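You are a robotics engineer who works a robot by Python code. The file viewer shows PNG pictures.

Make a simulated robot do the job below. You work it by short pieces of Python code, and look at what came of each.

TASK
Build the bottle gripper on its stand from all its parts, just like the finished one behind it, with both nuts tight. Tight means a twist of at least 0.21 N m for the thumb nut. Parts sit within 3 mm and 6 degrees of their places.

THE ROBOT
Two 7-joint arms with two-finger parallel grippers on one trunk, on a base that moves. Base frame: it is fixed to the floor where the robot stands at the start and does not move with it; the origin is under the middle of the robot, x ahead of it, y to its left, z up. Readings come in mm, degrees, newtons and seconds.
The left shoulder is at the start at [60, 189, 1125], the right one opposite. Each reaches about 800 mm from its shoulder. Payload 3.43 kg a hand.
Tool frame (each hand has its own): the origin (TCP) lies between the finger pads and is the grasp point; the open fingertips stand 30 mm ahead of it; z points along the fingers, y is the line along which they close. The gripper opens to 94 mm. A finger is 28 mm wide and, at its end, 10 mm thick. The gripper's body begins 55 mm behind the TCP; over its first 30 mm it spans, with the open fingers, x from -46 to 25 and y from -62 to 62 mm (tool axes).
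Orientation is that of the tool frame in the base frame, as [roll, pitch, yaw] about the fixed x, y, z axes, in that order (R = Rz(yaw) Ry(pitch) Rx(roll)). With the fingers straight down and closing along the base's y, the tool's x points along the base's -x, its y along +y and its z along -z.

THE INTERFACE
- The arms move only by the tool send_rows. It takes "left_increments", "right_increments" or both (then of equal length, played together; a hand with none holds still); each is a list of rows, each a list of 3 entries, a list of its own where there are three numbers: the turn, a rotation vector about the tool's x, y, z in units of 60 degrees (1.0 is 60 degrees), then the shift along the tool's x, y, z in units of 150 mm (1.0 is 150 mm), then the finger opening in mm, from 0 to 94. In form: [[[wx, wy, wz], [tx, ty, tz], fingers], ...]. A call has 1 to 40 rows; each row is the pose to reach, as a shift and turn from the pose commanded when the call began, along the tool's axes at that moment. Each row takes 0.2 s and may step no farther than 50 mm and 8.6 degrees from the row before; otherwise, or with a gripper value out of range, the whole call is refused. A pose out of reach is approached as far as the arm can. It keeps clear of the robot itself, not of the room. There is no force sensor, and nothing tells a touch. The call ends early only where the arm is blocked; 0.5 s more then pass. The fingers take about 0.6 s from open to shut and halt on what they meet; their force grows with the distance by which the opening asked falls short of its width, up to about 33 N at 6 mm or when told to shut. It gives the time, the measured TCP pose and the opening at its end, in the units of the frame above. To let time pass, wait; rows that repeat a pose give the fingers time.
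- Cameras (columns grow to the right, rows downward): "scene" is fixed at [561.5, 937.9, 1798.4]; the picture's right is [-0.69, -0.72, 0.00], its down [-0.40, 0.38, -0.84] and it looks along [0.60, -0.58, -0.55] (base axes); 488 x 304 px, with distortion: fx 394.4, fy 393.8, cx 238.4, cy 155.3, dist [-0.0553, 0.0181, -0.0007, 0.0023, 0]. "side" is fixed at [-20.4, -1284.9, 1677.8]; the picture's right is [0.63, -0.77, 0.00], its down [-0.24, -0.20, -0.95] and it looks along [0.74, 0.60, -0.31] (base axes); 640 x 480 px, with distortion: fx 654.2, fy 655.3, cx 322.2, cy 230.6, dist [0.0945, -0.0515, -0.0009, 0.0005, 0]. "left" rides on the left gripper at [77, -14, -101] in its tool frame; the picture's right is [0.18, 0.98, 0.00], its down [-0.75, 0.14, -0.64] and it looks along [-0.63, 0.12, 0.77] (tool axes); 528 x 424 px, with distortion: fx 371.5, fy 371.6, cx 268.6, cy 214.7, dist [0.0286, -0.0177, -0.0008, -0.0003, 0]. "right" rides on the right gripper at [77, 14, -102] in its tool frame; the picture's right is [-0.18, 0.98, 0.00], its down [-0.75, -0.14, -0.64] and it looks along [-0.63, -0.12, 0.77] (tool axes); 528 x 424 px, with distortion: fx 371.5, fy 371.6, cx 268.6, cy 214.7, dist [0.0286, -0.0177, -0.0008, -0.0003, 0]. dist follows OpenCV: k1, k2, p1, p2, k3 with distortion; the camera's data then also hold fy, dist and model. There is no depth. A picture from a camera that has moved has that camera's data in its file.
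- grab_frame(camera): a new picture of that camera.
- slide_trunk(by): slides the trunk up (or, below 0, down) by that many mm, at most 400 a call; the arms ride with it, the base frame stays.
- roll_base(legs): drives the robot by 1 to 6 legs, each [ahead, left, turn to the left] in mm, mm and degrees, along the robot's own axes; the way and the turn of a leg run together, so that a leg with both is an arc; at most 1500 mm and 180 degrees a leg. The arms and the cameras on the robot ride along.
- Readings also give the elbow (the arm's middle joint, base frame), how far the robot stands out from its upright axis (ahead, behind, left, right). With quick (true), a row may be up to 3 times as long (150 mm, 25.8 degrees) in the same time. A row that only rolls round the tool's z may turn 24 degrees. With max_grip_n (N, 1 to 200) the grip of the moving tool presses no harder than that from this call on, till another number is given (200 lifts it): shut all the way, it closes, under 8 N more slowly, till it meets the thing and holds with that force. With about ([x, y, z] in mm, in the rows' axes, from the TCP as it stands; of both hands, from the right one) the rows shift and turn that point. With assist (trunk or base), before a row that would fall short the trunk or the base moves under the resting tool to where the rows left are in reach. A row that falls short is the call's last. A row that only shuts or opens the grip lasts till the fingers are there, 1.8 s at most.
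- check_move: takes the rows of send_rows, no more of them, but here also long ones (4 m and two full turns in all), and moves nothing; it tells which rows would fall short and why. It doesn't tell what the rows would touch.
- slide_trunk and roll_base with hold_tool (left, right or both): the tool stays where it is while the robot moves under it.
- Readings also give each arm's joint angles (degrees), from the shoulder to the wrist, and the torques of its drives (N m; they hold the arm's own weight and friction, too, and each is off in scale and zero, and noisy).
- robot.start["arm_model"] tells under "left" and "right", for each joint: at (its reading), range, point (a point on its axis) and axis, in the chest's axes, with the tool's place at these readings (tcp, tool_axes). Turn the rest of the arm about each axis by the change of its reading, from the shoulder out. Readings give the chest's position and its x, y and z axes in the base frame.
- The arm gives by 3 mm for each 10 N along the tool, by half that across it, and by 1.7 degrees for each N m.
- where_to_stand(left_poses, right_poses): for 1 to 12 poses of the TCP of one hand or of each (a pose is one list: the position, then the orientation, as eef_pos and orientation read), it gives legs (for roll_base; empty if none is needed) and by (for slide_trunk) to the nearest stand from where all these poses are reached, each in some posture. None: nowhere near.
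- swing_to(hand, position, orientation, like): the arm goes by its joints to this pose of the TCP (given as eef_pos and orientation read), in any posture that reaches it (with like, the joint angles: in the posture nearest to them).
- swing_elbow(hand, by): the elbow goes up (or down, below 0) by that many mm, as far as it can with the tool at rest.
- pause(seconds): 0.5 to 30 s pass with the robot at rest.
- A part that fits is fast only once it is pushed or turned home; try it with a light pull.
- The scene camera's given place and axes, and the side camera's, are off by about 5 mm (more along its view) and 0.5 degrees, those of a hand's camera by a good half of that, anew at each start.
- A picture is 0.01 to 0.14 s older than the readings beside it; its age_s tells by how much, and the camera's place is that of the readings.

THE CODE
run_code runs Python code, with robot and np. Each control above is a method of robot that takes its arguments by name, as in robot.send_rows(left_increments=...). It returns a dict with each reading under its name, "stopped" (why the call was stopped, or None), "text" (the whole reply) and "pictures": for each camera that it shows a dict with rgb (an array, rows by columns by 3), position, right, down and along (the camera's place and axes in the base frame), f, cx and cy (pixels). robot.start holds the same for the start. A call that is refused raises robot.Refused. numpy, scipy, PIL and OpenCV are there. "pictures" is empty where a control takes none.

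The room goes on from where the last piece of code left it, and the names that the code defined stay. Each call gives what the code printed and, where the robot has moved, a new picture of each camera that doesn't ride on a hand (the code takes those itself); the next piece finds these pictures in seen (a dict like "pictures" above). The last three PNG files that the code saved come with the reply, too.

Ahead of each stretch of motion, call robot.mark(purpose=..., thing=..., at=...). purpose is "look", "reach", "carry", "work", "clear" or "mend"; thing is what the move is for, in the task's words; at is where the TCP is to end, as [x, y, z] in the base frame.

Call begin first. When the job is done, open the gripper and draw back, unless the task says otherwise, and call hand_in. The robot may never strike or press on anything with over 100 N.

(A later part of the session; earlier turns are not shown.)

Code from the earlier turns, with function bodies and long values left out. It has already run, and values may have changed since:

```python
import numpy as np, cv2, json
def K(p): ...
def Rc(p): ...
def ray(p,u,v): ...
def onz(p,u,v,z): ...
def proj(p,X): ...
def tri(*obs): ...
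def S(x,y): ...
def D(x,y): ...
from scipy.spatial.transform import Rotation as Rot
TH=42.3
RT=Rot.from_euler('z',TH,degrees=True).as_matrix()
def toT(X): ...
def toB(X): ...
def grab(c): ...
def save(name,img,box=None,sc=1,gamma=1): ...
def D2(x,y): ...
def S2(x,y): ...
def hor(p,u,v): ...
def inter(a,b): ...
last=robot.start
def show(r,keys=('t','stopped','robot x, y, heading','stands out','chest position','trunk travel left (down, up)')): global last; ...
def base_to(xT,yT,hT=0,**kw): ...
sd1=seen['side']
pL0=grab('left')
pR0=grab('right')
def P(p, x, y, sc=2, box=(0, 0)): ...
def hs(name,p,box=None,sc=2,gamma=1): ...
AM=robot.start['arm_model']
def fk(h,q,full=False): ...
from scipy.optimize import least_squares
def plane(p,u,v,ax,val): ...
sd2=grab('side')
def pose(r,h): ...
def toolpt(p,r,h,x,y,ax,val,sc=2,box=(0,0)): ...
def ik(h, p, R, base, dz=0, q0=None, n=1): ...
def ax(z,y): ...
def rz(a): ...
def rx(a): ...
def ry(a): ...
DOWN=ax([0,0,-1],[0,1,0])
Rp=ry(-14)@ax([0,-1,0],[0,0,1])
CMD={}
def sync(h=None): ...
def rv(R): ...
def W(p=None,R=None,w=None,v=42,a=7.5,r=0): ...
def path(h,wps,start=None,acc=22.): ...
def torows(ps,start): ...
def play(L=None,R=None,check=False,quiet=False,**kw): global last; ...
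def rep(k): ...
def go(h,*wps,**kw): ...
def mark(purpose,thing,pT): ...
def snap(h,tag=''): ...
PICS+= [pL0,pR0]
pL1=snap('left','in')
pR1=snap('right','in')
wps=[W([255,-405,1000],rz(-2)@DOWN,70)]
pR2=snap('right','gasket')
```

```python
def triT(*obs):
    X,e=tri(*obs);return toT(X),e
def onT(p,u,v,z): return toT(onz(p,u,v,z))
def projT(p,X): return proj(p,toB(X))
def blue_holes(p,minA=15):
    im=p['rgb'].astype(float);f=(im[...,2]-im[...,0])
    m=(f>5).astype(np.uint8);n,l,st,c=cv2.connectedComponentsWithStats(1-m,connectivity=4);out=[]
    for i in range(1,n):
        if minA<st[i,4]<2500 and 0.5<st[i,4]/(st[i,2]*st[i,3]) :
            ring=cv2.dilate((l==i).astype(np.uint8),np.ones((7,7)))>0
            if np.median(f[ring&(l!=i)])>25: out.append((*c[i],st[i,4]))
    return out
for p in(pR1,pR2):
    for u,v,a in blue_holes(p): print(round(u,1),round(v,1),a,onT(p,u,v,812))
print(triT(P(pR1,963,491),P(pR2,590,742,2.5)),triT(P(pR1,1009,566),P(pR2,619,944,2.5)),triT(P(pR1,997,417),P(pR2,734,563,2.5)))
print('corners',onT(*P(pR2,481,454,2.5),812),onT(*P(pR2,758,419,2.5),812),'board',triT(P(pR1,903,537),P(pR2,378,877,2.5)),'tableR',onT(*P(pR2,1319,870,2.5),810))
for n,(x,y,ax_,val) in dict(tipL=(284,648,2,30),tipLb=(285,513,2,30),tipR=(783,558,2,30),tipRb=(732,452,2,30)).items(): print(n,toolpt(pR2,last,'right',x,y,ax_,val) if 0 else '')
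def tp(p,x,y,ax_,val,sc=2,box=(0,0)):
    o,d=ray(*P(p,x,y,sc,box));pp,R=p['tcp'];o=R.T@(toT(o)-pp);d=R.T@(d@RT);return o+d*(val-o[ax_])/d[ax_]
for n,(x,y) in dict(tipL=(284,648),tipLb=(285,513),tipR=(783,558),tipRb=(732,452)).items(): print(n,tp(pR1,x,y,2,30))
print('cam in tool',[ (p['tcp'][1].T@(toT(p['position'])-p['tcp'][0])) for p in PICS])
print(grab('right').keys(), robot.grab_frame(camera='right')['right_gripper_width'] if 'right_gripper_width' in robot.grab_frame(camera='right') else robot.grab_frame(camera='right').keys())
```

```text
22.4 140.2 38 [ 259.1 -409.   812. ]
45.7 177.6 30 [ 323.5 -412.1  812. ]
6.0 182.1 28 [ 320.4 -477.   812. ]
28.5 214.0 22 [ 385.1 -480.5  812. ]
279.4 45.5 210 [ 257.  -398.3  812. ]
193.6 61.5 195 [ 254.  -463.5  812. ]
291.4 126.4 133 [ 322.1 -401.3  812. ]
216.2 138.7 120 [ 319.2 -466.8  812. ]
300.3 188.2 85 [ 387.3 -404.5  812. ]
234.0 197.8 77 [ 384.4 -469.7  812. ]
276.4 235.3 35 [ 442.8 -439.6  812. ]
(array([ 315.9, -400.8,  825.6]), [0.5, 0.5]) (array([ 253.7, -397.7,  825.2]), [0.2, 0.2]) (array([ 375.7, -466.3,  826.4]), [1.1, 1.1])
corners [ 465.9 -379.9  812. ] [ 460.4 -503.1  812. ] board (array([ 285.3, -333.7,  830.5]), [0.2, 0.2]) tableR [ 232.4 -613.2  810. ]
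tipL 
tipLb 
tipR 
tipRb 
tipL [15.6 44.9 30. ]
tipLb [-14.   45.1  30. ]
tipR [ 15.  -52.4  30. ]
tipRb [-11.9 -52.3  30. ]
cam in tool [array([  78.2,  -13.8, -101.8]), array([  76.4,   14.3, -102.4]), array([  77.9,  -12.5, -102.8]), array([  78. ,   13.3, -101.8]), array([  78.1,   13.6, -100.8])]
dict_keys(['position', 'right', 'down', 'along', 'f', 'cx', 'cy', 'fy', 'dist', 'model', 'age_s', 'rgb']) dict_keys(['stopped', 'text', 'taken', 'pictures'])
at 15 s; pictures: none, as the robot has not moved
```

```python
for i in range(4):
    g=robot.grab_frame(camera='right');p=g['pictures']['right'];print(p['position'],np.round(p['along'],4).tolist(),p['age_s'],g['text'][:300])
print(pR2['position'])
PIT=63.;RODY=117.5
NIP=np.array([[x,y,0] for x in(-31.5,31.5) for y in(-63,0,63)],float)
def pnp(p,obj,uv):
    ok,r,t=cv2.solvePnP(np.array(obj,float),np.array(uv,float),K(p),np.array(p['dist'],float),flags=cv2.SOLVEPNP_SQPNP)
    r,t=cv2.solvePnPRefineLM(np.array(obj,float),np.array(uv,float),K(p),np.array(p['dist'],float),r,t)
    e=cv2.projectPoints(np.array(obj,float),r,t,K(p),np.array(p['dist'],float))[0][:,0]-uv
    R=RT.T@Rc(p).T@cv2.Rodrigues(r)[0];X=toT(Rc(p).T@t[:,0]+p['position']);return X,R,np.abs(e).max()
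H=np.array(blue_holes(pR2))[:,:2]
X,R,e=pnp(pR2,[[-63,31.5,0],[-63,-31.5,0],[0,31.5,0],[0,-31.5,0],[63,31.5,0],[63,-31.5,0],[117.5,0,0]],H);print(X,np.degrees(rv(R)).round(2).tolist(),e)
X,R,e=pnp(pR2,[[-63,31.5,0],[-63,-31.5,0],[0,31.5,0],[0,-31.5,0],[63,31.5,0],[63,-31.5,0]],H[:6]);print(X,np.degrees(rv(R)).round(2).tolist(),e)
for uv in [H[6],P(pR2,481,454,2.5)[1:],P(pR2,758,419,2.5)[1:]]:
    o,d=ray(pR2,*uv);o=R.T@(toT(o)-X);d=R.T@(d@RT);print(o-d*o[2]/d[2])
```

```text
[1918.5 -292.9 1101. ] [0.5584, 0.3188, -0.7658] 0.04 taken
[1918.5 -292.9 1101. ] [0.5584, 0.3188, -0.7658] 0.04 taken
[1918.5 -292.9 1101. ] [0.5584, 0.3188, -0.7658] 0.04 taken
[1918.5 -292.9 1101. ] [0.5584, 0.3188, -0.7658] 0.04 taken
[1918.5 -292.9 1101. ]
[ 315.7 -432.4  822. ] [-0.3, -0.1, -2.69] 0.23509462463147202
[ 315.6 -432.4  822.1] [-0.37, 0.08, -2.74] 0.18889377298162913
[118.    0.2   0. ]
[138.   58.9   0. ]
[137.6 -60.1   0. ]
at 15 s; pictures: none, as the robot has not moved
```

```python
print('table edge',onT(*P(pR0,530,835),820),onT(*P(pR0,1040,722),820))
print('small board',onT(*P(pR0,855,662),824),onT(*P(pR0,1050,633),824),onT(*P(pR0,1052,592),824),onT(*P(pR0,968,470),824))
print('big board',onT(*P(pR2,378,877,2.5),826),onT(*P(pR1,903,537),826),onT(*P(pR1,1048,782),826))
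Rg=rz(-2.7)@DOWN
wps=[W([300,-431.6,905],Rg,50,r=30),W([300,-431.6,862],v=20)]
print(play(R=path('right',wps),check=True))
go('right',*wps)
pR3=snap('right','gasket');hs('b.png',pR3,None,2.5)
print(pR3['tcp'][1].T@(toT(pR3['position'])-pR3['tcp'][0]))
for u,v,a in blue_holes(pR3): print(round(u,1),round(v,1),a,onT(pR3,u,v,822))
```

```text
table edge [-137.   -28.1  820. ] [-134.2 -285.6  820. ]
small board [ -91.  -208.3  824. ] [ -94.9 -316.5  824. ] [ -73.9 -332.5  824. ] [   9.3 -334.2  824. ]
big board [ 286.8 -332.9  826. ] [ 287.7 -336.9  826. ] [ 124.3 -336.6  826. ]
every row is in reach
right t 17.4 at [ 298.9 -432.7  863.6] err [-1.1 -1.1  1.6] rot err [-0.1, 0.0, 0.1] w 50.1 q [43.2, 83.2, 3.8, 41.6, 0.0, 51.3, -40.3] tq [-0.49, -18.93, -10.13, -4.04, -0.03, -0.01, 0.01] chest z 1220.4
[  77.8   15.3 -100.7]
343.0 12.9 841 [ 256.3 -395.6  822. ]
167.1 46.0 804 [ 252.6 -458.4  822. ]
244.9 274.1 162 [ 378.4 -464.3  822. ]
at 17 s; pictures: scene, side, b.png
```

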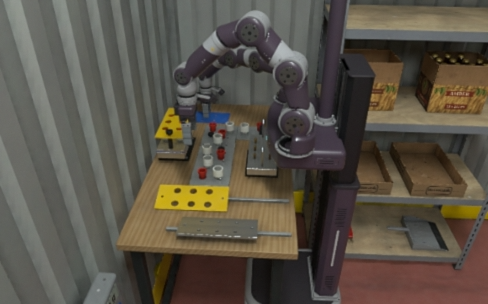

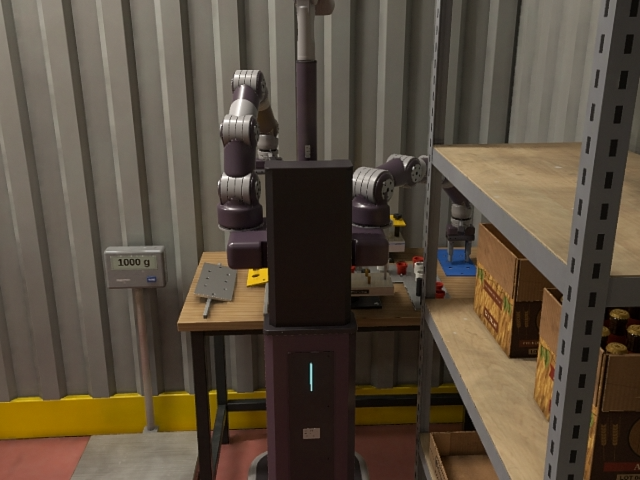

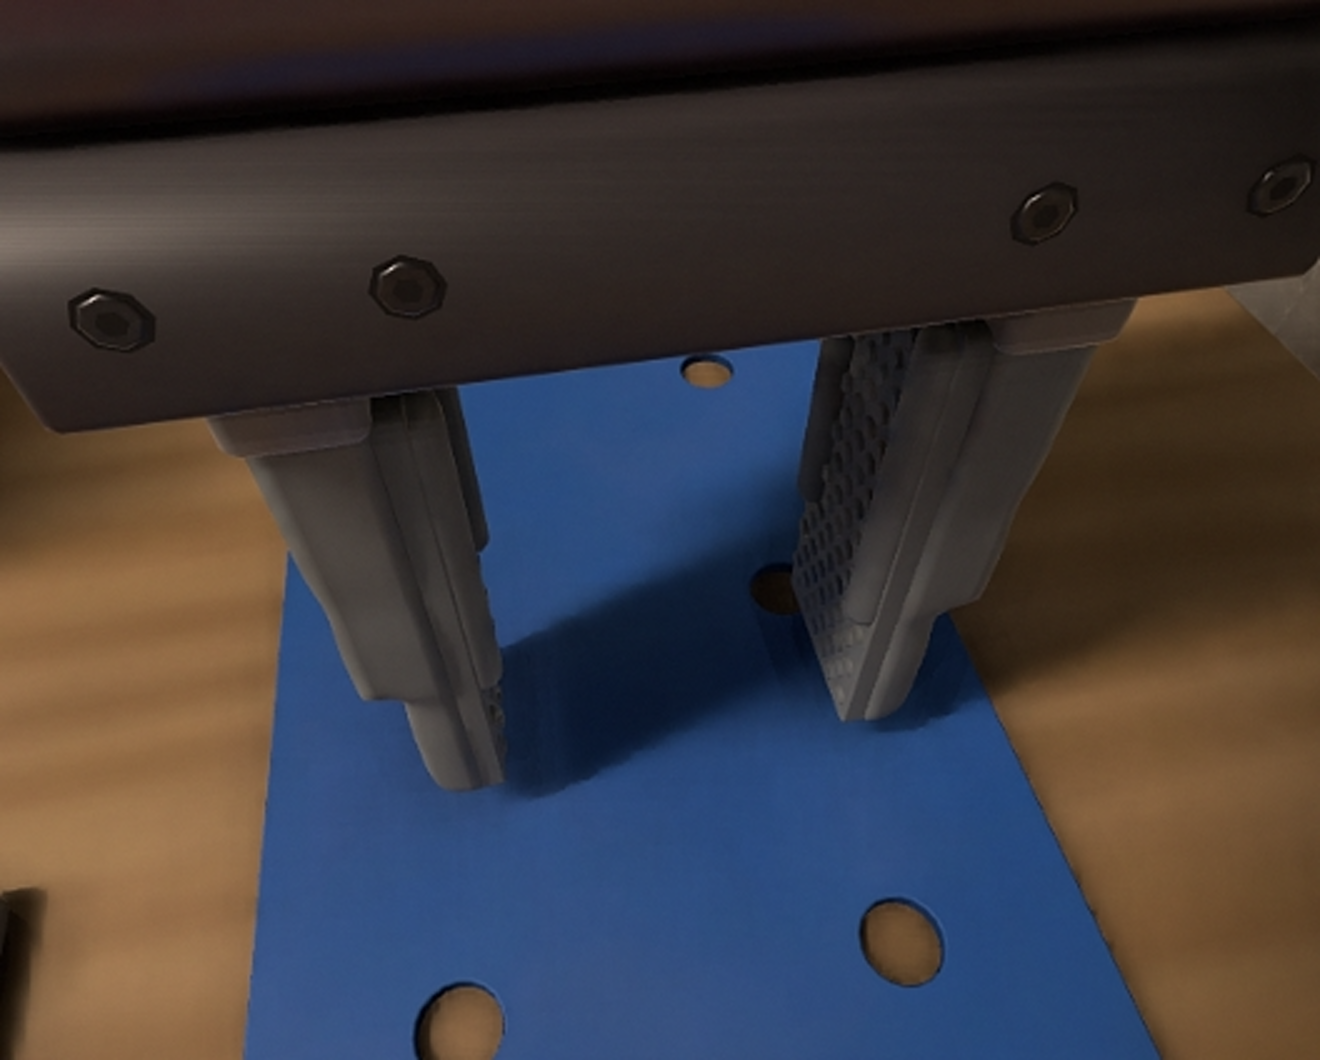

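```python
mark('work','blue gasket',[-95,-405,849])
go('right',W([300,-431.6,848.5],v=5))
pR4=snap('right','gasket');hs('b.png',pR4,None,2.5)
print(pR4['tcp'][1].T@(toT(pR4['position'])-pR4['tcp'][0]))
for u,v,a in blue_holes(pR4): print(round(u,1),round(v,1),a,onT(pR4,u,v,822))
```

```text
right t 18.2 at [ 298.  -431.9  852.8] err [-2.  -0.3  4.3] rot err [-0.1, -0.1, 0.1] w 50.1 q [43.3, 86.4, 2.7, 38.8, 0.1, 52.0, -40.5] tq [0.87, -15.97, -8.48, -3.13, -0.18, 0.03, -0.02] chest z 1218.7
[  77.5   13.4 -102.5]
351.0 17.0 1092 [ 255.1 -395.8  822. ]
162.5 54.1 907 [ 251.9 -459.4  822. ]
at 18 s; pictures: scene, side, b.png
```

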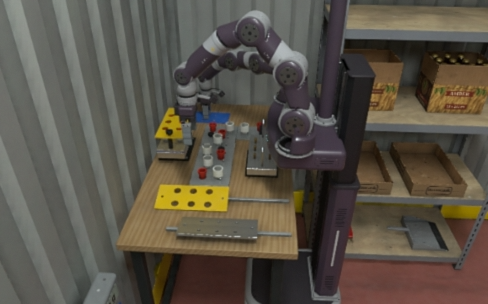

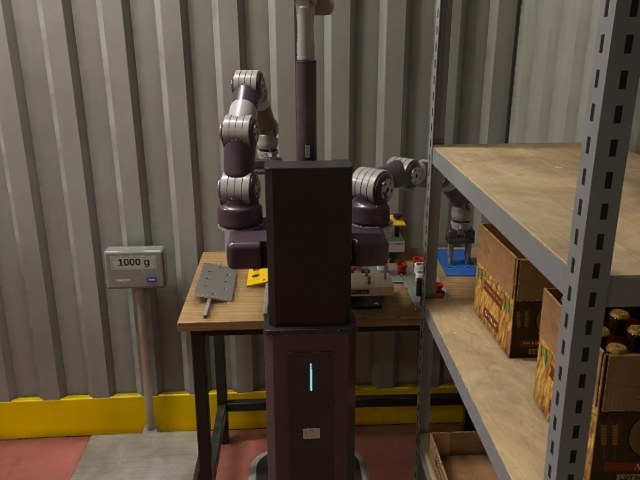

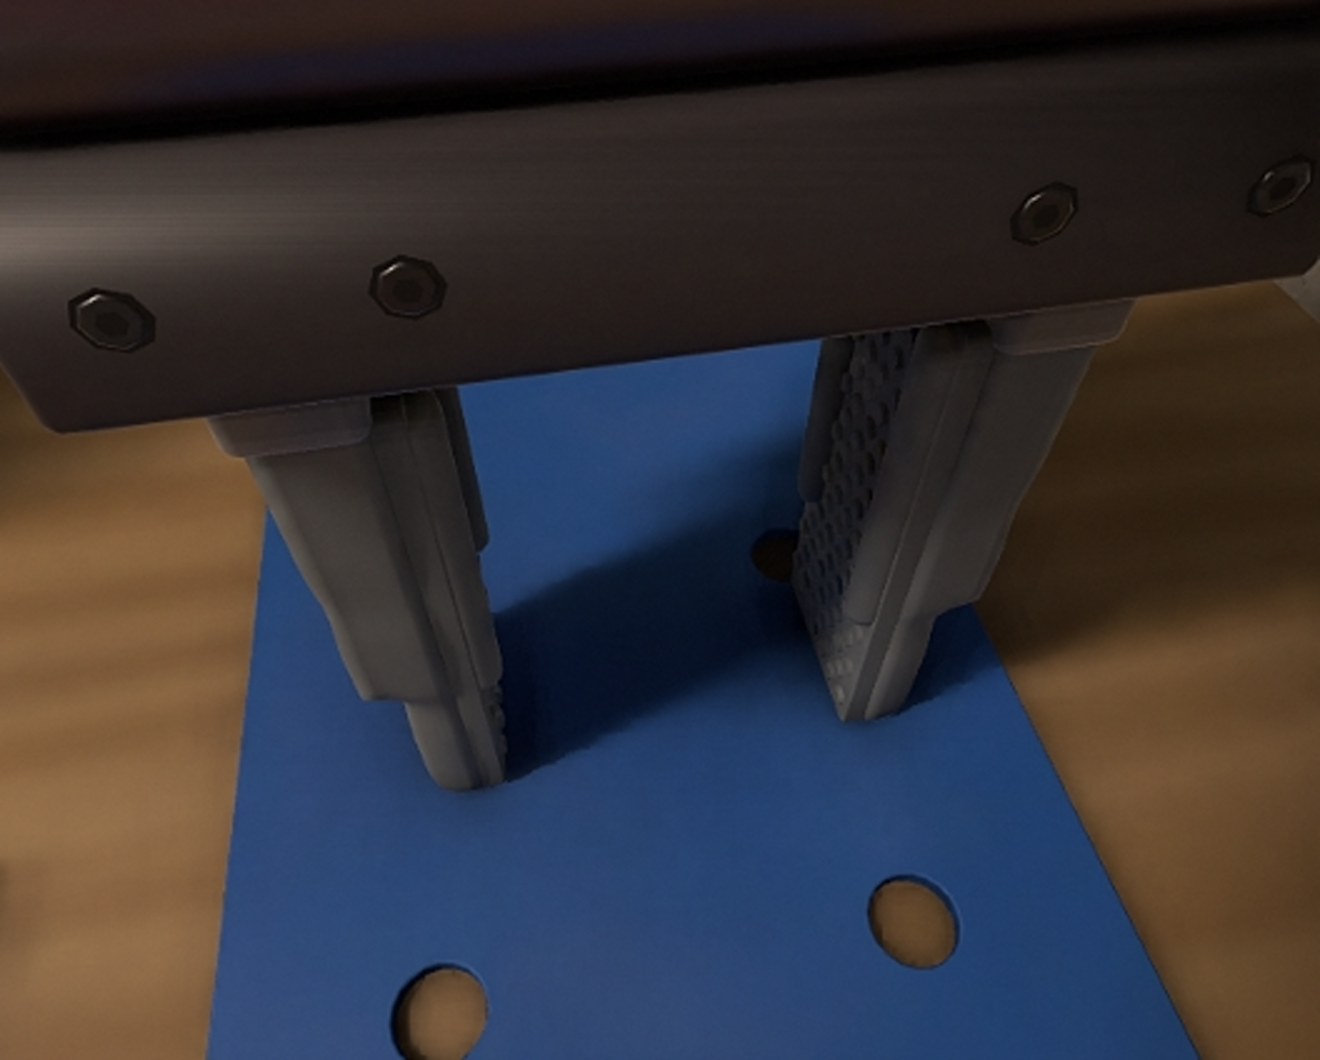

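```python
wps=[W([200,-421,847.5],rz(-1)@DOWN,v=18)]
print(play(R=path('right',wps+[W([-104,-408,847.5],DOWN,v=25)]),check=True))
go('right',*wps)
pR5=snap('right','gasket');hs('b.png',pR5,None,2)
for u,v,a in blue_holes(pR5): print(round(u,1),round(v,1),a,onT(pR5,u,v,822))
```

```text
every row is in reach
right t 20.0 at [ 200.9 -421.2  853.2] err [ 0.9 -0.2  5.7] rot err [-0.01, -0.6, -0.1] w 50.1 q [50.6, 64.5, 18.7, 65.3, 0.9, 30.9, -49.8] tq [2.06, -9.9, -4.32, 0.08, -0.62, 0.85, -0.03] chest z 1218.6
247.1 73.4 560 [ 166.8 -423.7  822. ]
at 20 s; pictures: scene, side, b.png
```

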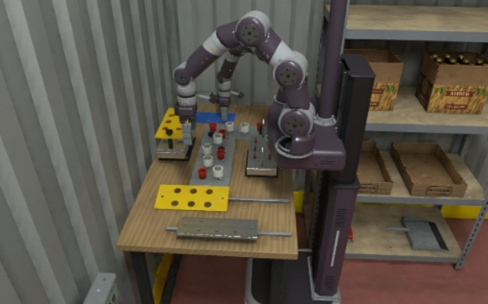

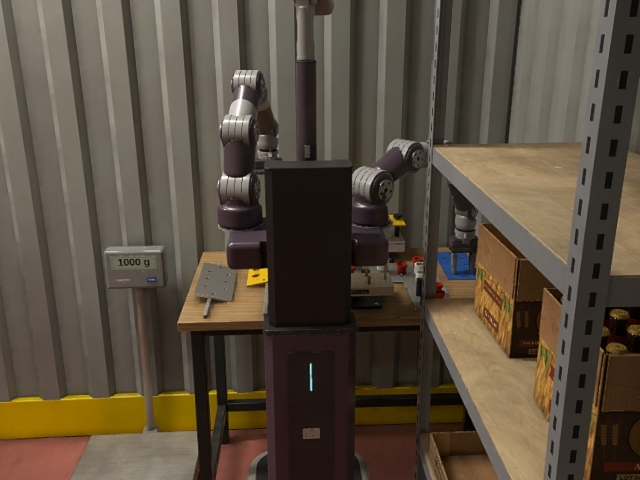

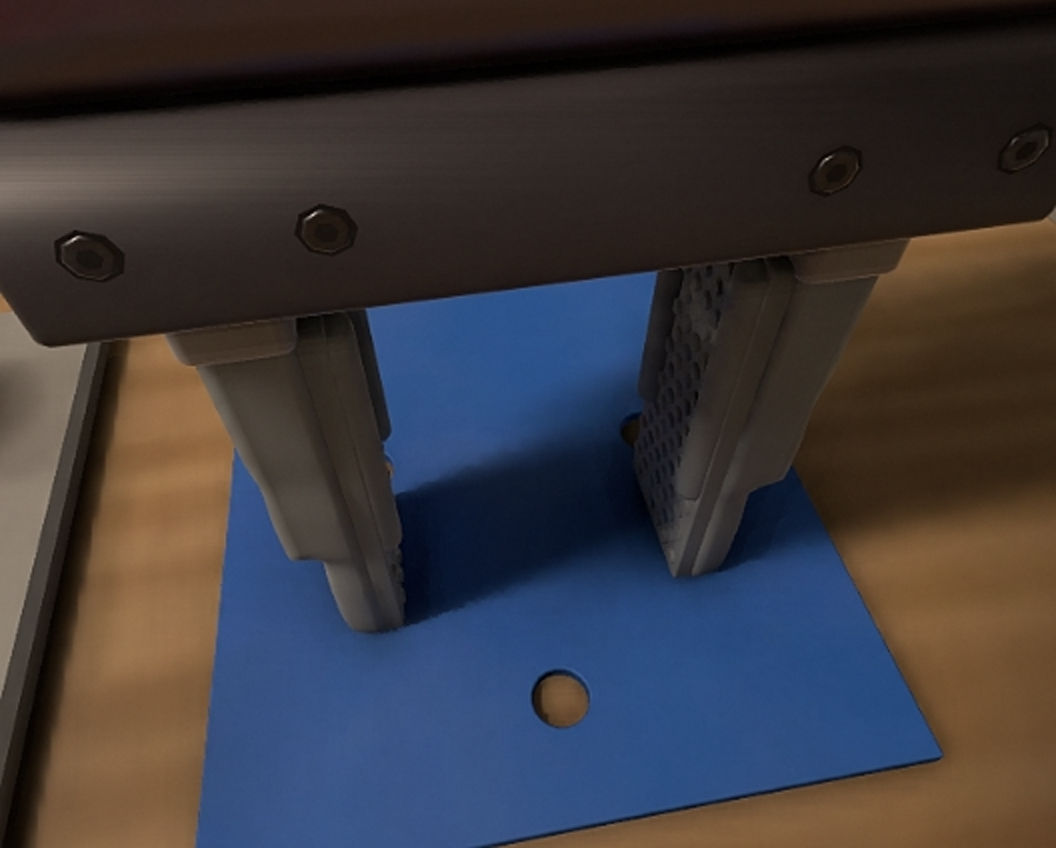

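```python
a=onT(*P(pR5,942,756),822.5);b=onT(*P(pR5,490,846),822.5);c=onT(*P(pR5,793,470),822.5);d=onT(*P(pR5,197,845),822.5);e=onT(*P(pR5,235,450),822.5)
print(a,b,c,d,e,np.degrees(np.arctan2(*(c-a)[1::-1])),np.degrees(np.arctan2(*(e-d)[1::-1])),np.degrees(np.arctan2(*(b-a)[1::-1]))-90)
def tipw(x,y,z,tilt,yaw,**k):
    R=rz(yaw)@ry(-tilt)@DOWN
    return W(np.array([x,y,z])-R@[14,0,30],R,**k)
for tilt in(35,40,45):
    w=tipw(436,-430,819,tilt,-2)
    print(tilt,w['p'],w['R'][:,2].round(2).tolist(),ik('right',w['p'],w['R'],(-168,133,0),94)[:2])
    print(play(R=path('right',[W([205,-421,880],r=15),tipw(436,-430,850,tilt,-2,w=80,r=15),w]),check=True))
```

```text
[ 145.  -483.3  822.5] [ 147.2 -407.6  822.5] [ 204.5 -485.3  822.5] [ 156.8 -363.3  822.5] [ 235.2 -366.   822.5] -1.8822255654194506 -1.9809465003666773 -1.6817526485295815
35 [ 430.3 -429.8  851.6] [0.57, -0.02, -0.82] (array([ 41.2, 109.7, -12.3,  19.7,  34.4,  39.7, -61.6]), np.float64(1.1))
every row is in reach
40 [ 427.4 -429.7  851. ] [0.64, -0.02, -0.77] (array([ 42.4,  96.8,   6. ,  21.6,  49.4,  33.3, -77.4]), np.float64(0.0))
every row is in reach
45 [ 424.7 -429.6  850.1] [0.71, -0.02, -0.71] (array([ 43.5,  93.1,  18.4,  13.2,  59. ,  33.1, -86.4]), np.float64(0.0))
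every row is in reach
at 20 s; pictures: scene, side
```

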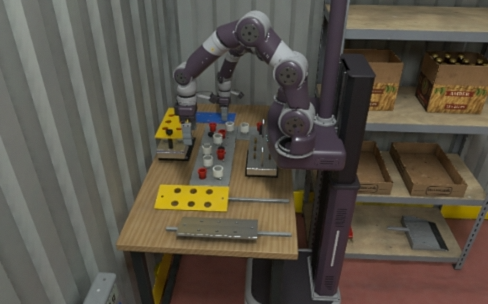

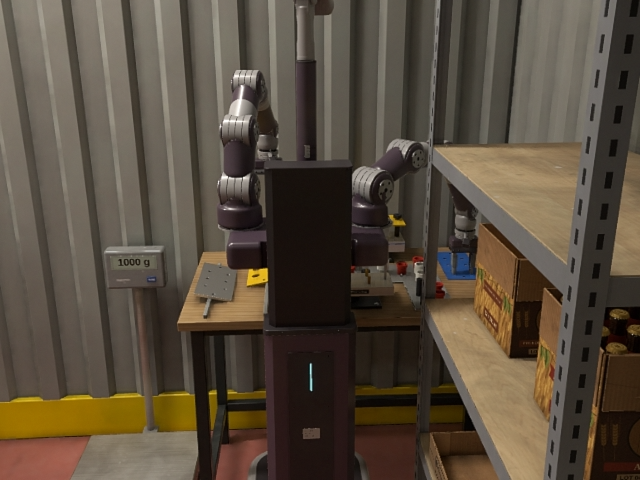

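```python
mark('reach','blue gasket',[428,-432,850])
go('right',W([203,-421,878],r=12,v=25),tipw(435,-432.5,845,38,-1.9,w=80,r=14),tipw(435,-432.5,819,38,-1.9,v=8))
pR6=snap('right','gasket');hs('b.png',pR6,None,2.5,0.8)
```

```text
right t 22.5 at [ 427.1 -433.5  852.8] err [-0.5 -1.2  1.5] rot err [0.23, -0.11, -0.12] w 79.6 q [42.8, 95.3, 4.4, 25.4, 47.3, 33.2, -75.9] tq [-0.51, -19.27, -10.17, -4.89, 0.43, -0.27, -0.03] chest z 1218.7
at 23 s; pictures: scene, side, b.png
```

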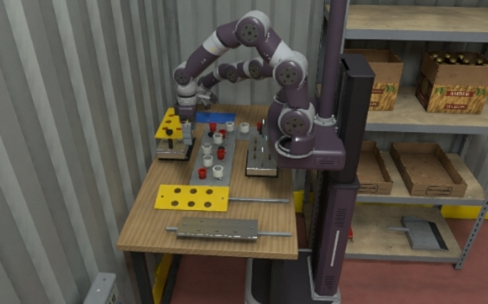

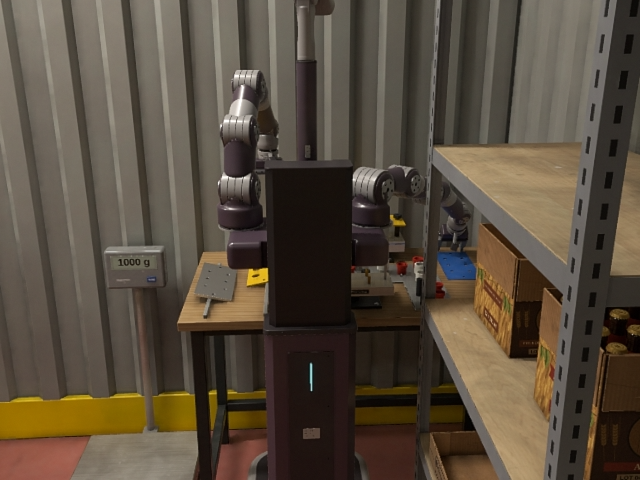

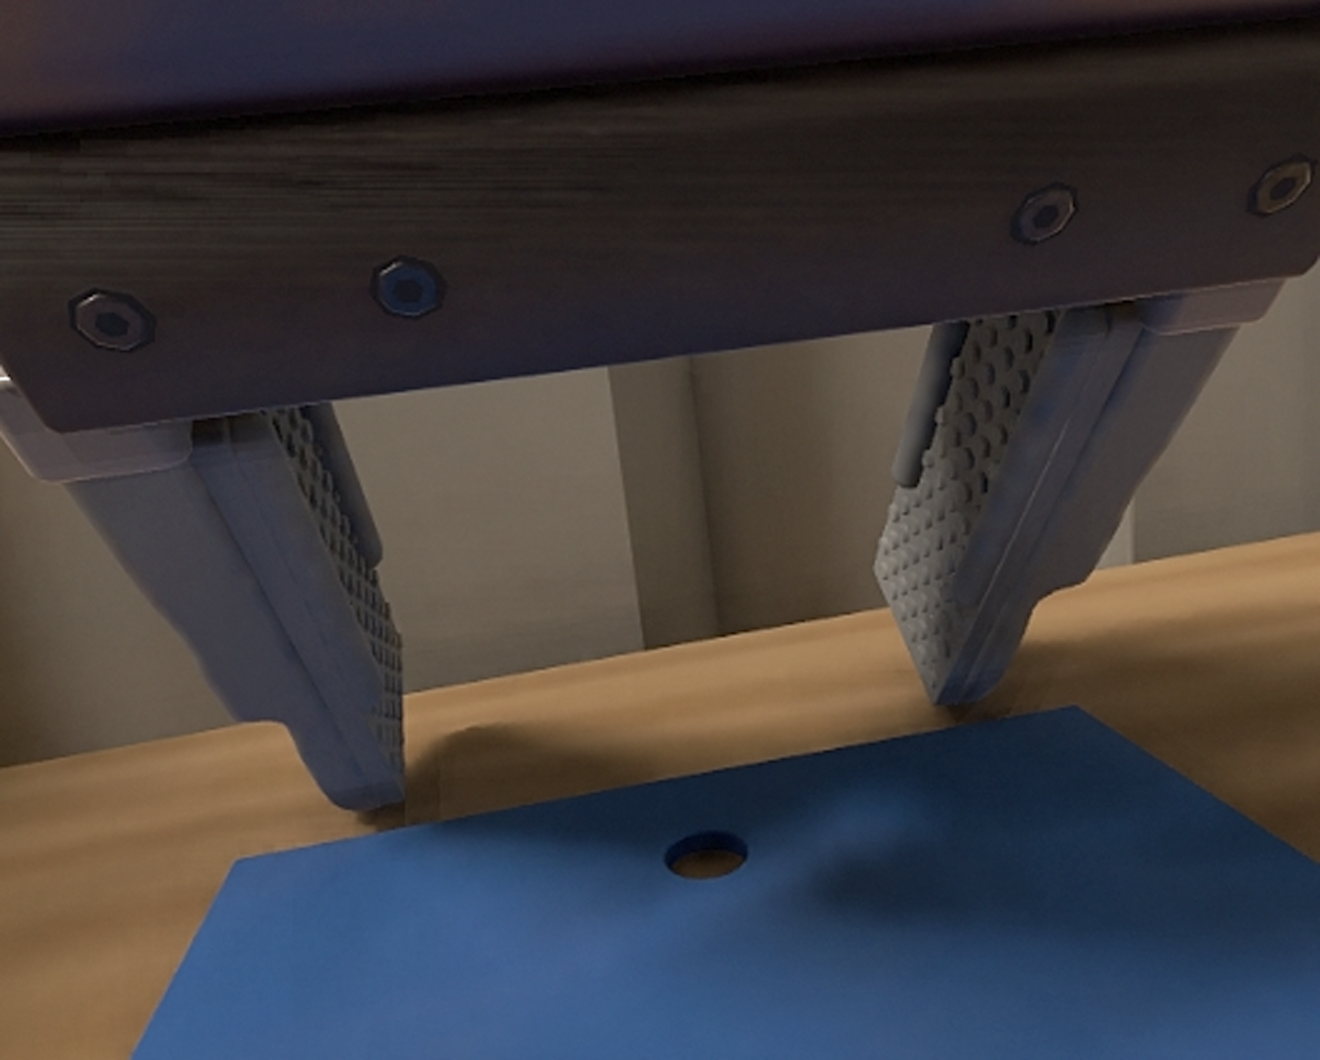

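```python
mark('work','blue gasket',[55,-408,852])
go('right',tipw(428,-432.3,817,38,-1.9,v=6,r=3),tipw(310,-424,817,32,-1.2,v=22))
pR7=snap('right','gasket');hs('b.png',pR7,None,2,0.8)
for u,v,a in blue_holes(pR7): print(round(u,1),round(v,1),a,onT(pR7,u,v,822.5))
```

```text
right t 24.5 at [ 304.4 -424.   854.9] err [-1.6 -0.1  5. ] rot err [-0.26, -0.4, 0.04] w 79.6 q [50.8, 62.3, 38.8, 43.9, 64.2, 26.8, -106.1] tq [-0.03, -13.41, -6.58, -1.49, -0.28, 0.07, 0.03] chest z 1219.3
at 24 s; pictures: scene, side, b.png
```

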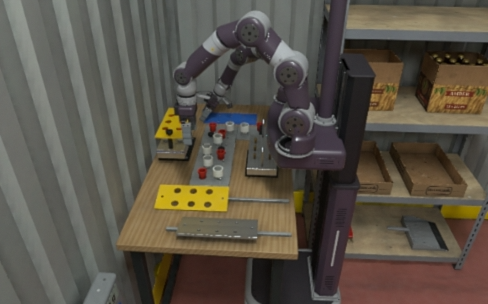

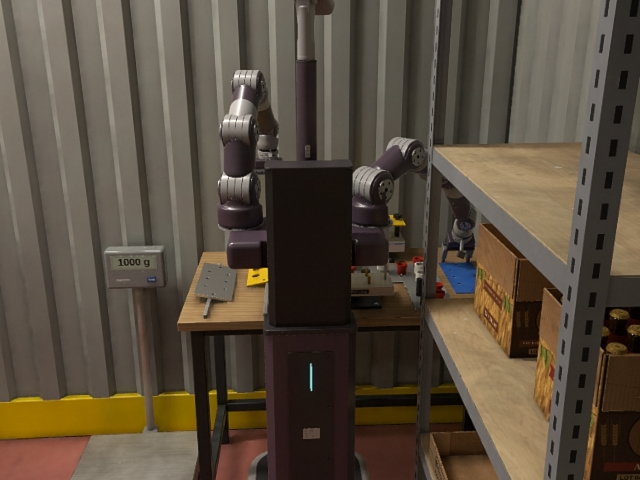

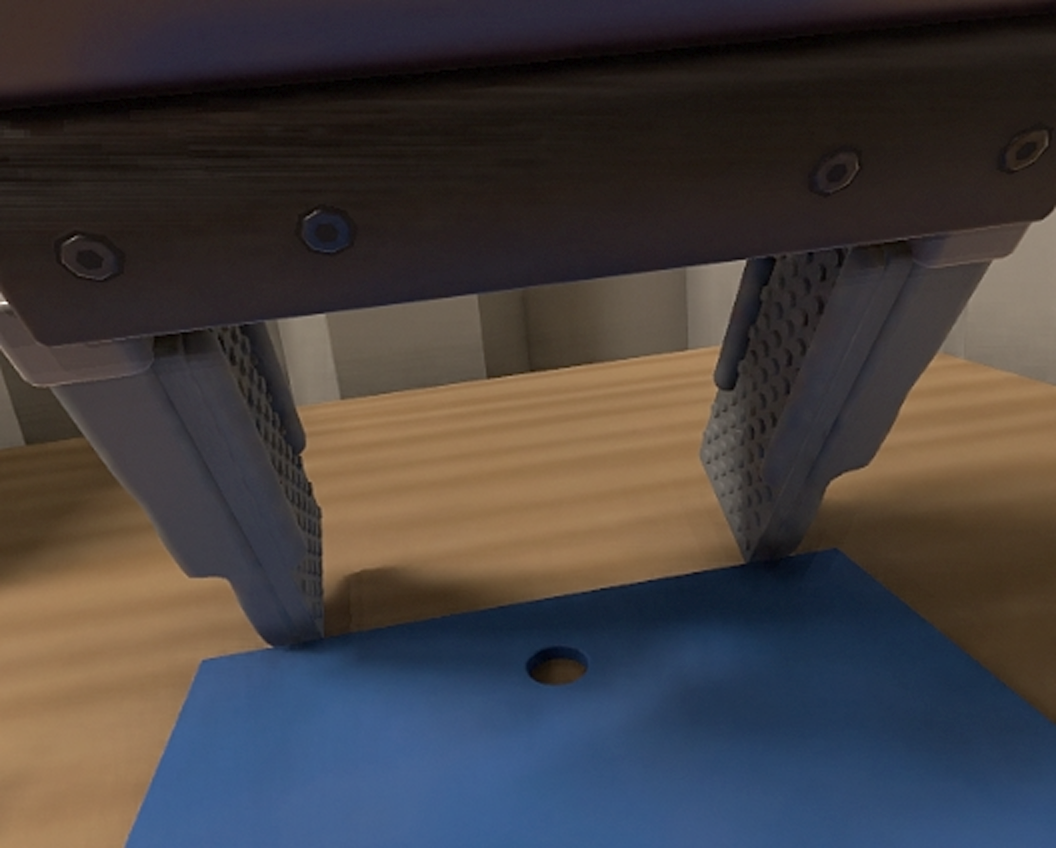

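```python
print(onT(*P(pR7,557,665),822.5),onT(*P(pR7,203,660),822.5),onT(*P(pR7,836,549),822.5))
wps=[tipw(150,-412,818,30,-0.3,v=28,r=30),tipw(51,-408,818,30,0,v=20)]
print(play(R=path('right',wps),check=True))
go('right',*wps)
pR8=snap('right','gasket');hs('b.png',pR8,None,2,0.8)
save('a.png',grab('scene')['rgb'],(220,80,360,200),7,0.8)
```

```text
[ 287.8 -424.8  822.5] [ 308.6 -364.9  822.5] [ 306.8 -485.8  822.5]
every row is in reach
right t 27.2 at [  47.4 -407.9  854.9] err [-0.7  0.1  3.9] rot err [-0.17, -0.4, 0.3] w 79.6 q [82.1, 34.8, 70.8, 55.4, 67.2, 33.0, -144.1] tq [0.54, -10.76, -6.54, -1.33, -0.1, -0.48, 0.09] chest z 1220.7
at 27 s; pictures: scene, side, b.png, a.png
```

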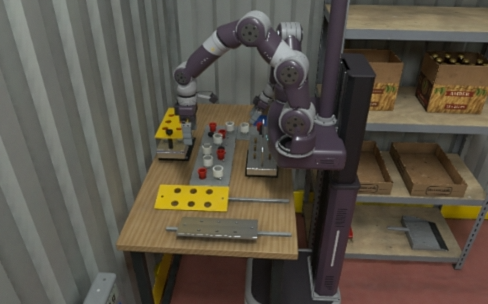

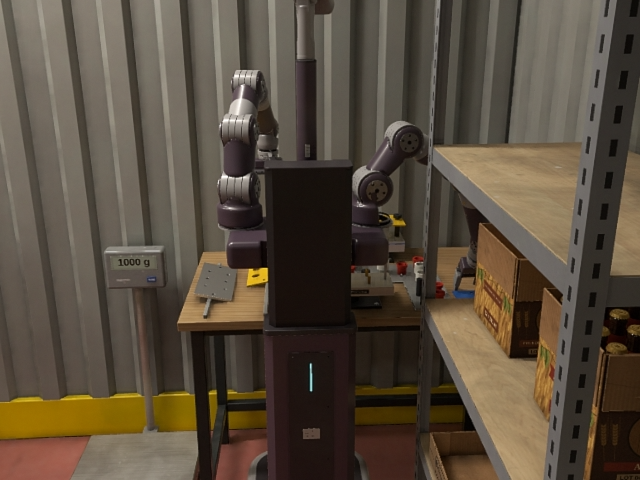

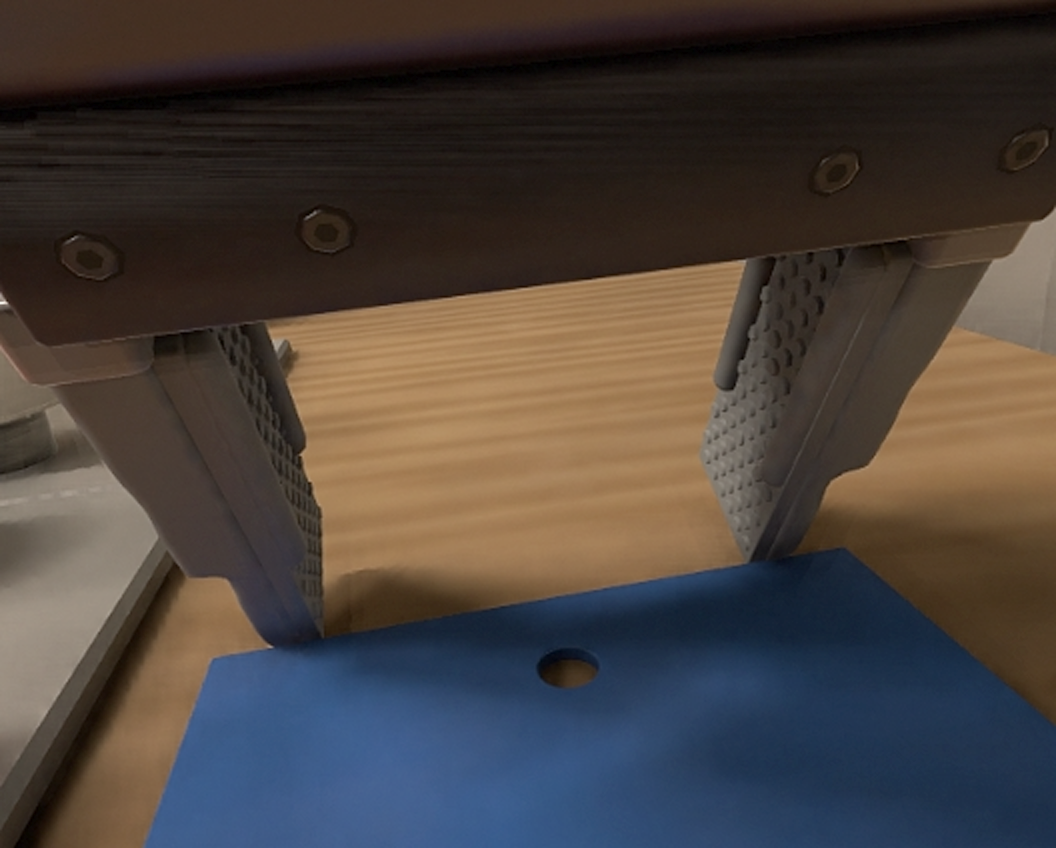

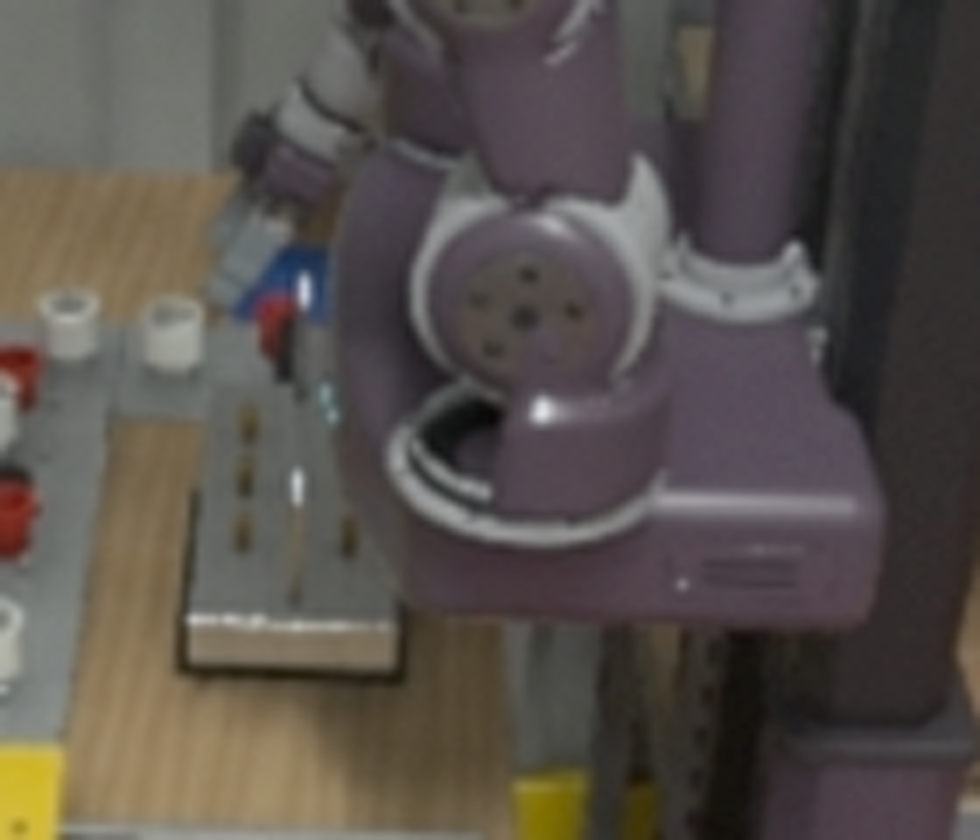

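```python
print(onT(*P(pR8,568,667),822.5),onT(*P(pR8,212,659),822.5),onT(*P(pR8,846,548),822.5))
l1=onT(*P(pR8,212,659),822.5);l2=onT(*P(pR8,146,845),822.5);r1=onT(*P(pR8,846,548),822.5);r2=onT(*P(pR8,1054,725),822.5)
print(l2,r2)
save('a.png',sd1['rgb'],(0,130,200,340),5,0.6)
g=grab('scene');save('b.png',g['rgb'],(165,60,235,150),12,0.7)
p,R=pose(last,'left')
for t in([77,-14,-101],[100,-14,-101],[77,-14,-130],[0,0,-55],[0,0,-205],[0,0,30]): print(t,(projT(g,p+R@t)[0]-[165,60]+.5)*12)
Rp=ry(-15)@ax([0,-1,0],[0,0,1])
for b in((-500,130,0),(-540,130,0),(-580,130,0)):
    q,e,pts=ik('right',[-190,-360,821],Rp,b,94,q0=[13,77,68,34,76,-90,103]);print(b,q,e,pts[[2,3,5]].round().tolist())
    for z in(1000,900):
        q2,e,pts=ik('right',[-50,-105,z],ax([1,0,0],[0,0,1]),b,94,q0=q);print('   place',q2,e,pts[[2,3,5]].round().tolist())
```

```text
[  29.2 -410.3  822.5] [  48.3 -350.   822.5] [  49.5 -471.1  822.5]
[  10.2 -350.2  822.5] [   0.5 -471.3  822.5]
[77, -14, -101] [556.6 481.4]
[100, -14, -101] [638.3 483.6]
[77, -14, -130] [552.8 385.9]
[0, 0, -55] [287.3 643.2]
[0, 0, -205] [250.  141.4]
[0, 0, 30] [306.9 902.1]
(-500, 130, 0) [ 21.   82.5  63.5  30.5  69.  -88.7 101.7] 0.0 [[-294.0, -115.0, 1240.0], [-238.0, -137.0, 1089.0], [-190.0, -155.0, 821.0]]
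   place [  14.    30.7   78.3   84.3  -14.4 -102.8   86.7] 0.0 [[-362.0, -78.0, 1356.0], [-228.0, -112.0, 1271.0], [-255.0, -105.0, 1000.0]]
   place [  14.    54.    83.5   53.8  -14.3 -100.9   87.2] 0.0 [[-316.0, -90.0, 1312.0], [-237.0, -110.0, 1172.0], [-255.0, -105.0, 900.0]]
(-540, 130, 0) [ 18.3  86.4  56.5  27.5  71.9 -87.   95.8] 0.0 [[-331.0, -109.0, 1229.0], [-266.0, -130.0, 1082.0], [-190.0, -155.0, 821.0]]
   place [ 11.6  34.1  72.2  81.2 -11.7 -97.3  88.5] 0.0 [[-394.0, -77.0, 1351.0], [-254.0, -105.0, 1273.0], [-255.0, -105.0, 1000.0]]
   place [ 11.6  56.8  76.1  53.4 -11.7 -96.1  88.7] 0.0 [[-351.0, -85.0, 1306.0], [-260.0, -104.0, 1173.0], [-255.0, -105.0, 900.0]]
(-580, 130, 0) [ 16.2  91.8  47.7  24.2  74.4 -85.5  89.3] 0.0 [[-369.0, -103.0, 1214.0], [-295.0, -125.0, 1071.0], [-190.0, -155.0, 821.0]]
   place [  9.9  38.9  64.8  78.5  -9.9 -92.1  89.6] 0.0 [[-423.0, -76.0, 1343.0], [-279.0, -101.0, 1272.0], [-255.0, -105.0, 1000.0]]
   place [  9.9  60.8  67.5  53.1  -9.9 -91.3  89.8] 0.0 [[-385.0, -82.0, 1297.0], [-283.0, -100.0, 1171.0], [-255.0, -105.0, 900.0]]
at 27 s; pictures: a.png, b.png
```

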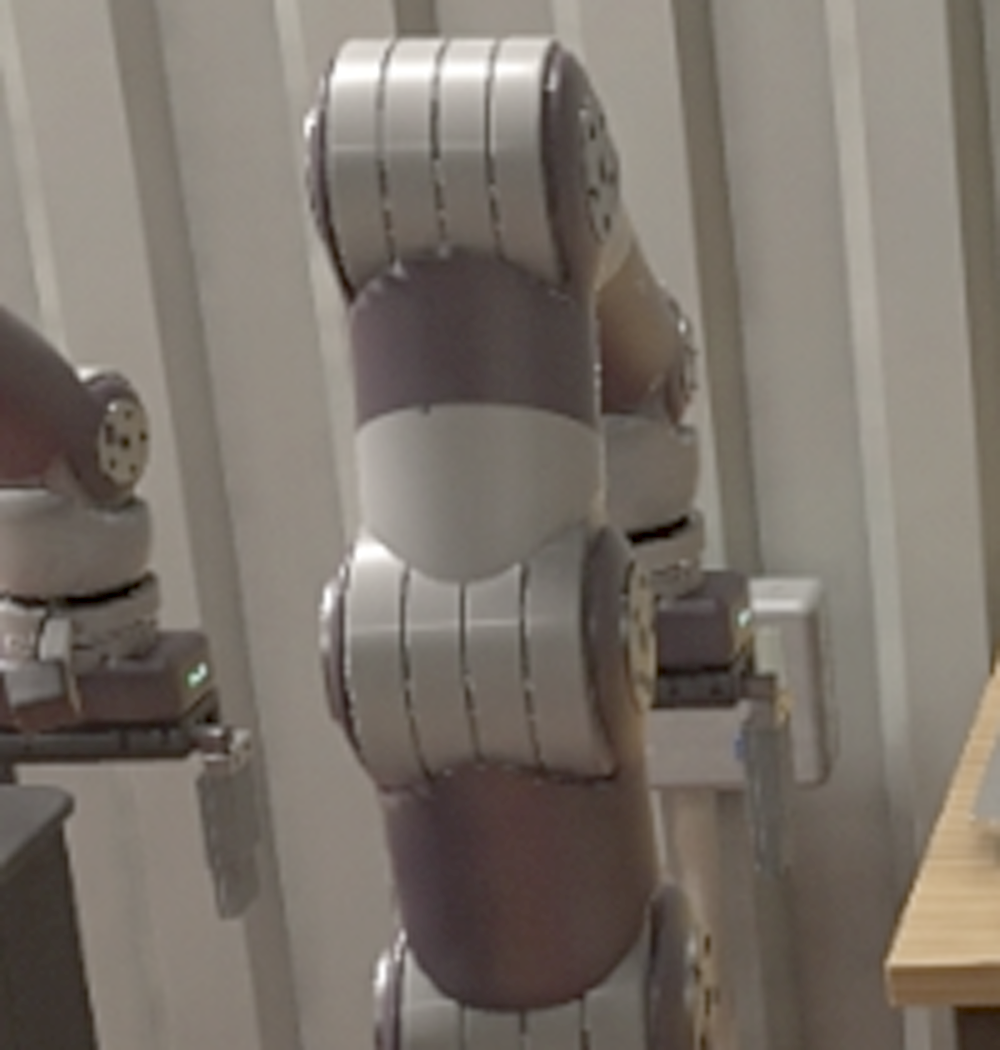

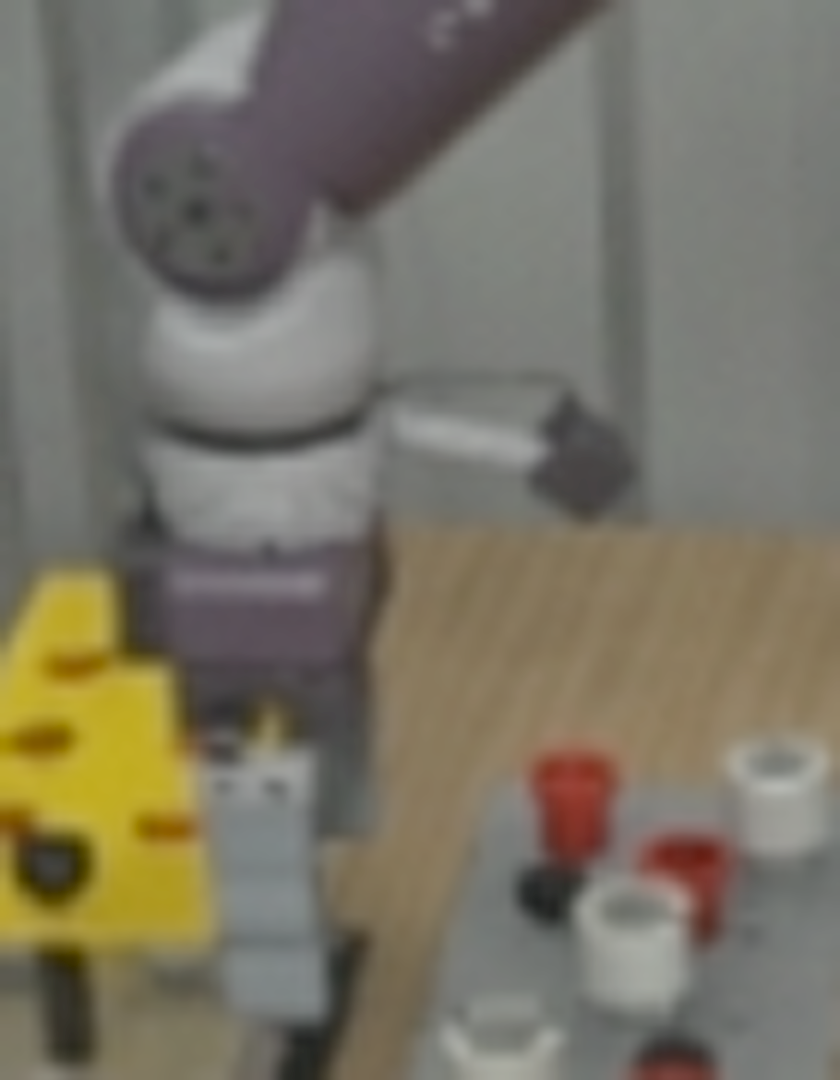

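```python
print(last['left_eef_pos'],toT(last['left_eef_pos']))
POST=np.array([-283,-178.])
def postclear(pts):
    a,b=pts[1][:2],pts[5][:2];d=(b-a)/np.linalg.norm(b-a);return round(float(abs(np.cross(d,POST-a))),0)
Rp=ry(-10)@ax([0,-1,0],[0,0,1]);RF=ax([1,0,0],[0,0,1])
for b in((-450,230,0),(-500,230,0),(-500,270,0),(-520,250,0),(-470,200,0)):
    q,e,pts=ik('right',[-190,-360,821],Rp,b,94,q0=[40,77,68,34,50,-90,103]);print(b,q,e,postclear(pts))
    q,e,pts=ik('right',[-190,-360,1000],Rp,b,94,q0=q);print('   up',q,e,postclear(pts))
    for z in(1000,900):
        q2,e,pts=ik('right',[-50,-105,z],RF,b,94,q0=q);print('   place',q2,e,postclear(pts))
```

```text
[1546.5, 232.1, 1127.2] [ 254.3  250.1 1127.2]
(-450, 230, 0) [ 44.4  83.7  60.8  30.3  45.7 -86.4  96.3] 0.0 81.0
   up [ 44.4  35.7  71.3  70.5  45.6 -88.2  98.1] 0.0 81.0
   place [ 47.1  27.2  83.2  79.  -47.5 -96.3  83.1] 0.0 70.0
   place [ 47.2  55.9  78.9  56.9 -47.8 -97.8  81.5] 0.0 70.0
(-500, 230, 0) [ 38.1  88.   53.3  27.4  52.5 -83.   91. ] 0.0 75.0
   up [ 38.1  40.1  66.3  65.2  52.2 -84.8  93.3] 0.0 75.0
   place [ 38.2  31.6  76.3  76.6 -38.3 -93.5  87.2] 0.0 75.0
   place [ 38.2  58.5  72.1  56.1 -38.4 -95.2  85.9] 0.0 75.0
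(-500, 270, 0) [ 43.3  91.9  47.2  24.9  47.8 -79.1  88.2] 0.0 80.0
   up [ 43.3  43.9  62.   61.9  47.3 -81.6  91. ] 0.0 80.0
   place [ 45.1  35.1  71.2  74.8 -45.1 -90.7  89.2] 0.0 71.0
   place [ 45.1  60.9  66.9  55.3 -45.1 -92.1  87.8] 0.0 71.0
(-520, 250, 0) [ 38.6  92.2  46.6  24.9  52.5 -79.9  87.1] 0.0 76.0
   up [ 38.6  44.3  61.5  61.8  52.  -82.2  90.1] 0.0 76.0
   place [ 39.   35.5  70.6  74.9 -39.  -90.8  89.3] 0.0 74.0
   place [ 39.   61.1  66.3  55.5 -39.  -92.3  88.1] 0.0 74.0
(-470, 200, 0) [ 37.   83.3  61.5  30.8  53.1 -87.3  96.4] 0.0 74.0
   up [ 37.   35.3  71.7  71.3  53.  -88.9  98.5] 0.0 74.0
   place [ 36.8  27.   83.6  79.7 -37.2 -98.1  83.8] 0.0 75.0
   place [ 36.8  55.8  79.3  57.4 -37.4 -99.9  82.5] 0.0 75.0
at 27 s; pictures: none, as the robot has not moved
```

```python
def baseT():
    c=toT(last['chest position']);a=np.array(last['chest axes'][0]);return (c[0],c[1],np.degrees(np.arctan2(a[1],a[0]))-TH),c[2]-1124.5
def fkT(h,q,b=None,dz=None):
    if b is None: b,dz=baseT()
    p,R,pts=fk(h,q,True);Rb=rz(b[2]);o=np.array([b[0],b[1],1124.5+dz]);return Rb@p+o,Rb@R,pts@Rb.T+o
def eul(R): return Rot.from_matrix(RT@R).as_euler('xyz',degrees=True).tolist()
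b,dz=baseT();print(b,dz)
R1=rz(-50)@DOWN
qa,e,_=ik('right',[85,-385,1020],R1,b,dz,q0=[60,30,30,80,0,40,-10]);print(qa,e)
qb,e,_=ik('right',[124,-387,1090],Rp,b,dz,q0=[30,20,70,70,55,-85,95]);print(qb,e)
for t in np.linspace(0,1,9):
    p,R,pts=fkT('right',qa+t*(qb-qa));print(p,(p+R@[0,0,30]),(p+R@[90,14,-105]),pts[5])
wps=[W(CMD['right'][0]+[6,0,25],v=20,r=12),W([85,-385,1020],R1)]
print(play(R=path('right',wps),check=True))
```

```text
(np.float64(-167.58263339803327), np.float64(132.61369078409814), np.float64(0.31709188289634227)) 96.19999999999982
[60.  20.2 34.9 91.9 -0.1 33.1 -9.6] 0.0
[ 29.   11.2  75.1  85.7  61.6 -86.1  92.9] 0.0
[  85. -385. 1020.] [  85. -385.  990.] [  37.9 -307.1 1125. ] [  85.1 -385.  1225. ]
[ 131.8 -392.5 1006. ] [ 136.3 -397.   976.7] [  93.4 -290.4 1092.1] [ 100.9 -362.4 1206.4]
[ 167.1 -401.  1000.5] [ 174.9 -410.2  973. ] [ 146.6 -282.1 1069.5] [ 113.9 -338.2 1188.2]
[ 189.  -409.5 1001.8] [ 198.6 -423.7  977.1] [ 191.7 -282.2 1057.5] [ 123.8 -312.8 1170.4]
[ 197.  -416.5 1009. ] [ 206.7 -435.5  987.9] [ 224.2 -288.3 1055.5] [ 130.4 -286.7 1153. ]
[ 191.8 -419.7 1021.5] [ 200.2 -443.1 1004.7] [ 241.2 -296.4 1062.4] [ 133.8 -260.1 1136.3]
[ 175.6 -417.2 1039.2] [ 181.7 -444.1 1027.4] [ 242.6 -301.3 1076.7] [ 133.8 -233.5 1120.1]
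[ 151.7 -406.8 1062.2] [ 154.8 -436.  1056. ] [ 230.8 -297.8 1096.6] [ 130.5 -207.4 1104.7]
[ 124. -387. 1090.] [ 124. -417. 1090.] [ 210.2 -282.  1119.4] [ 123.9 -182.  1090. ]
every row is in reach
at 27 s; pictures: scene, side
```

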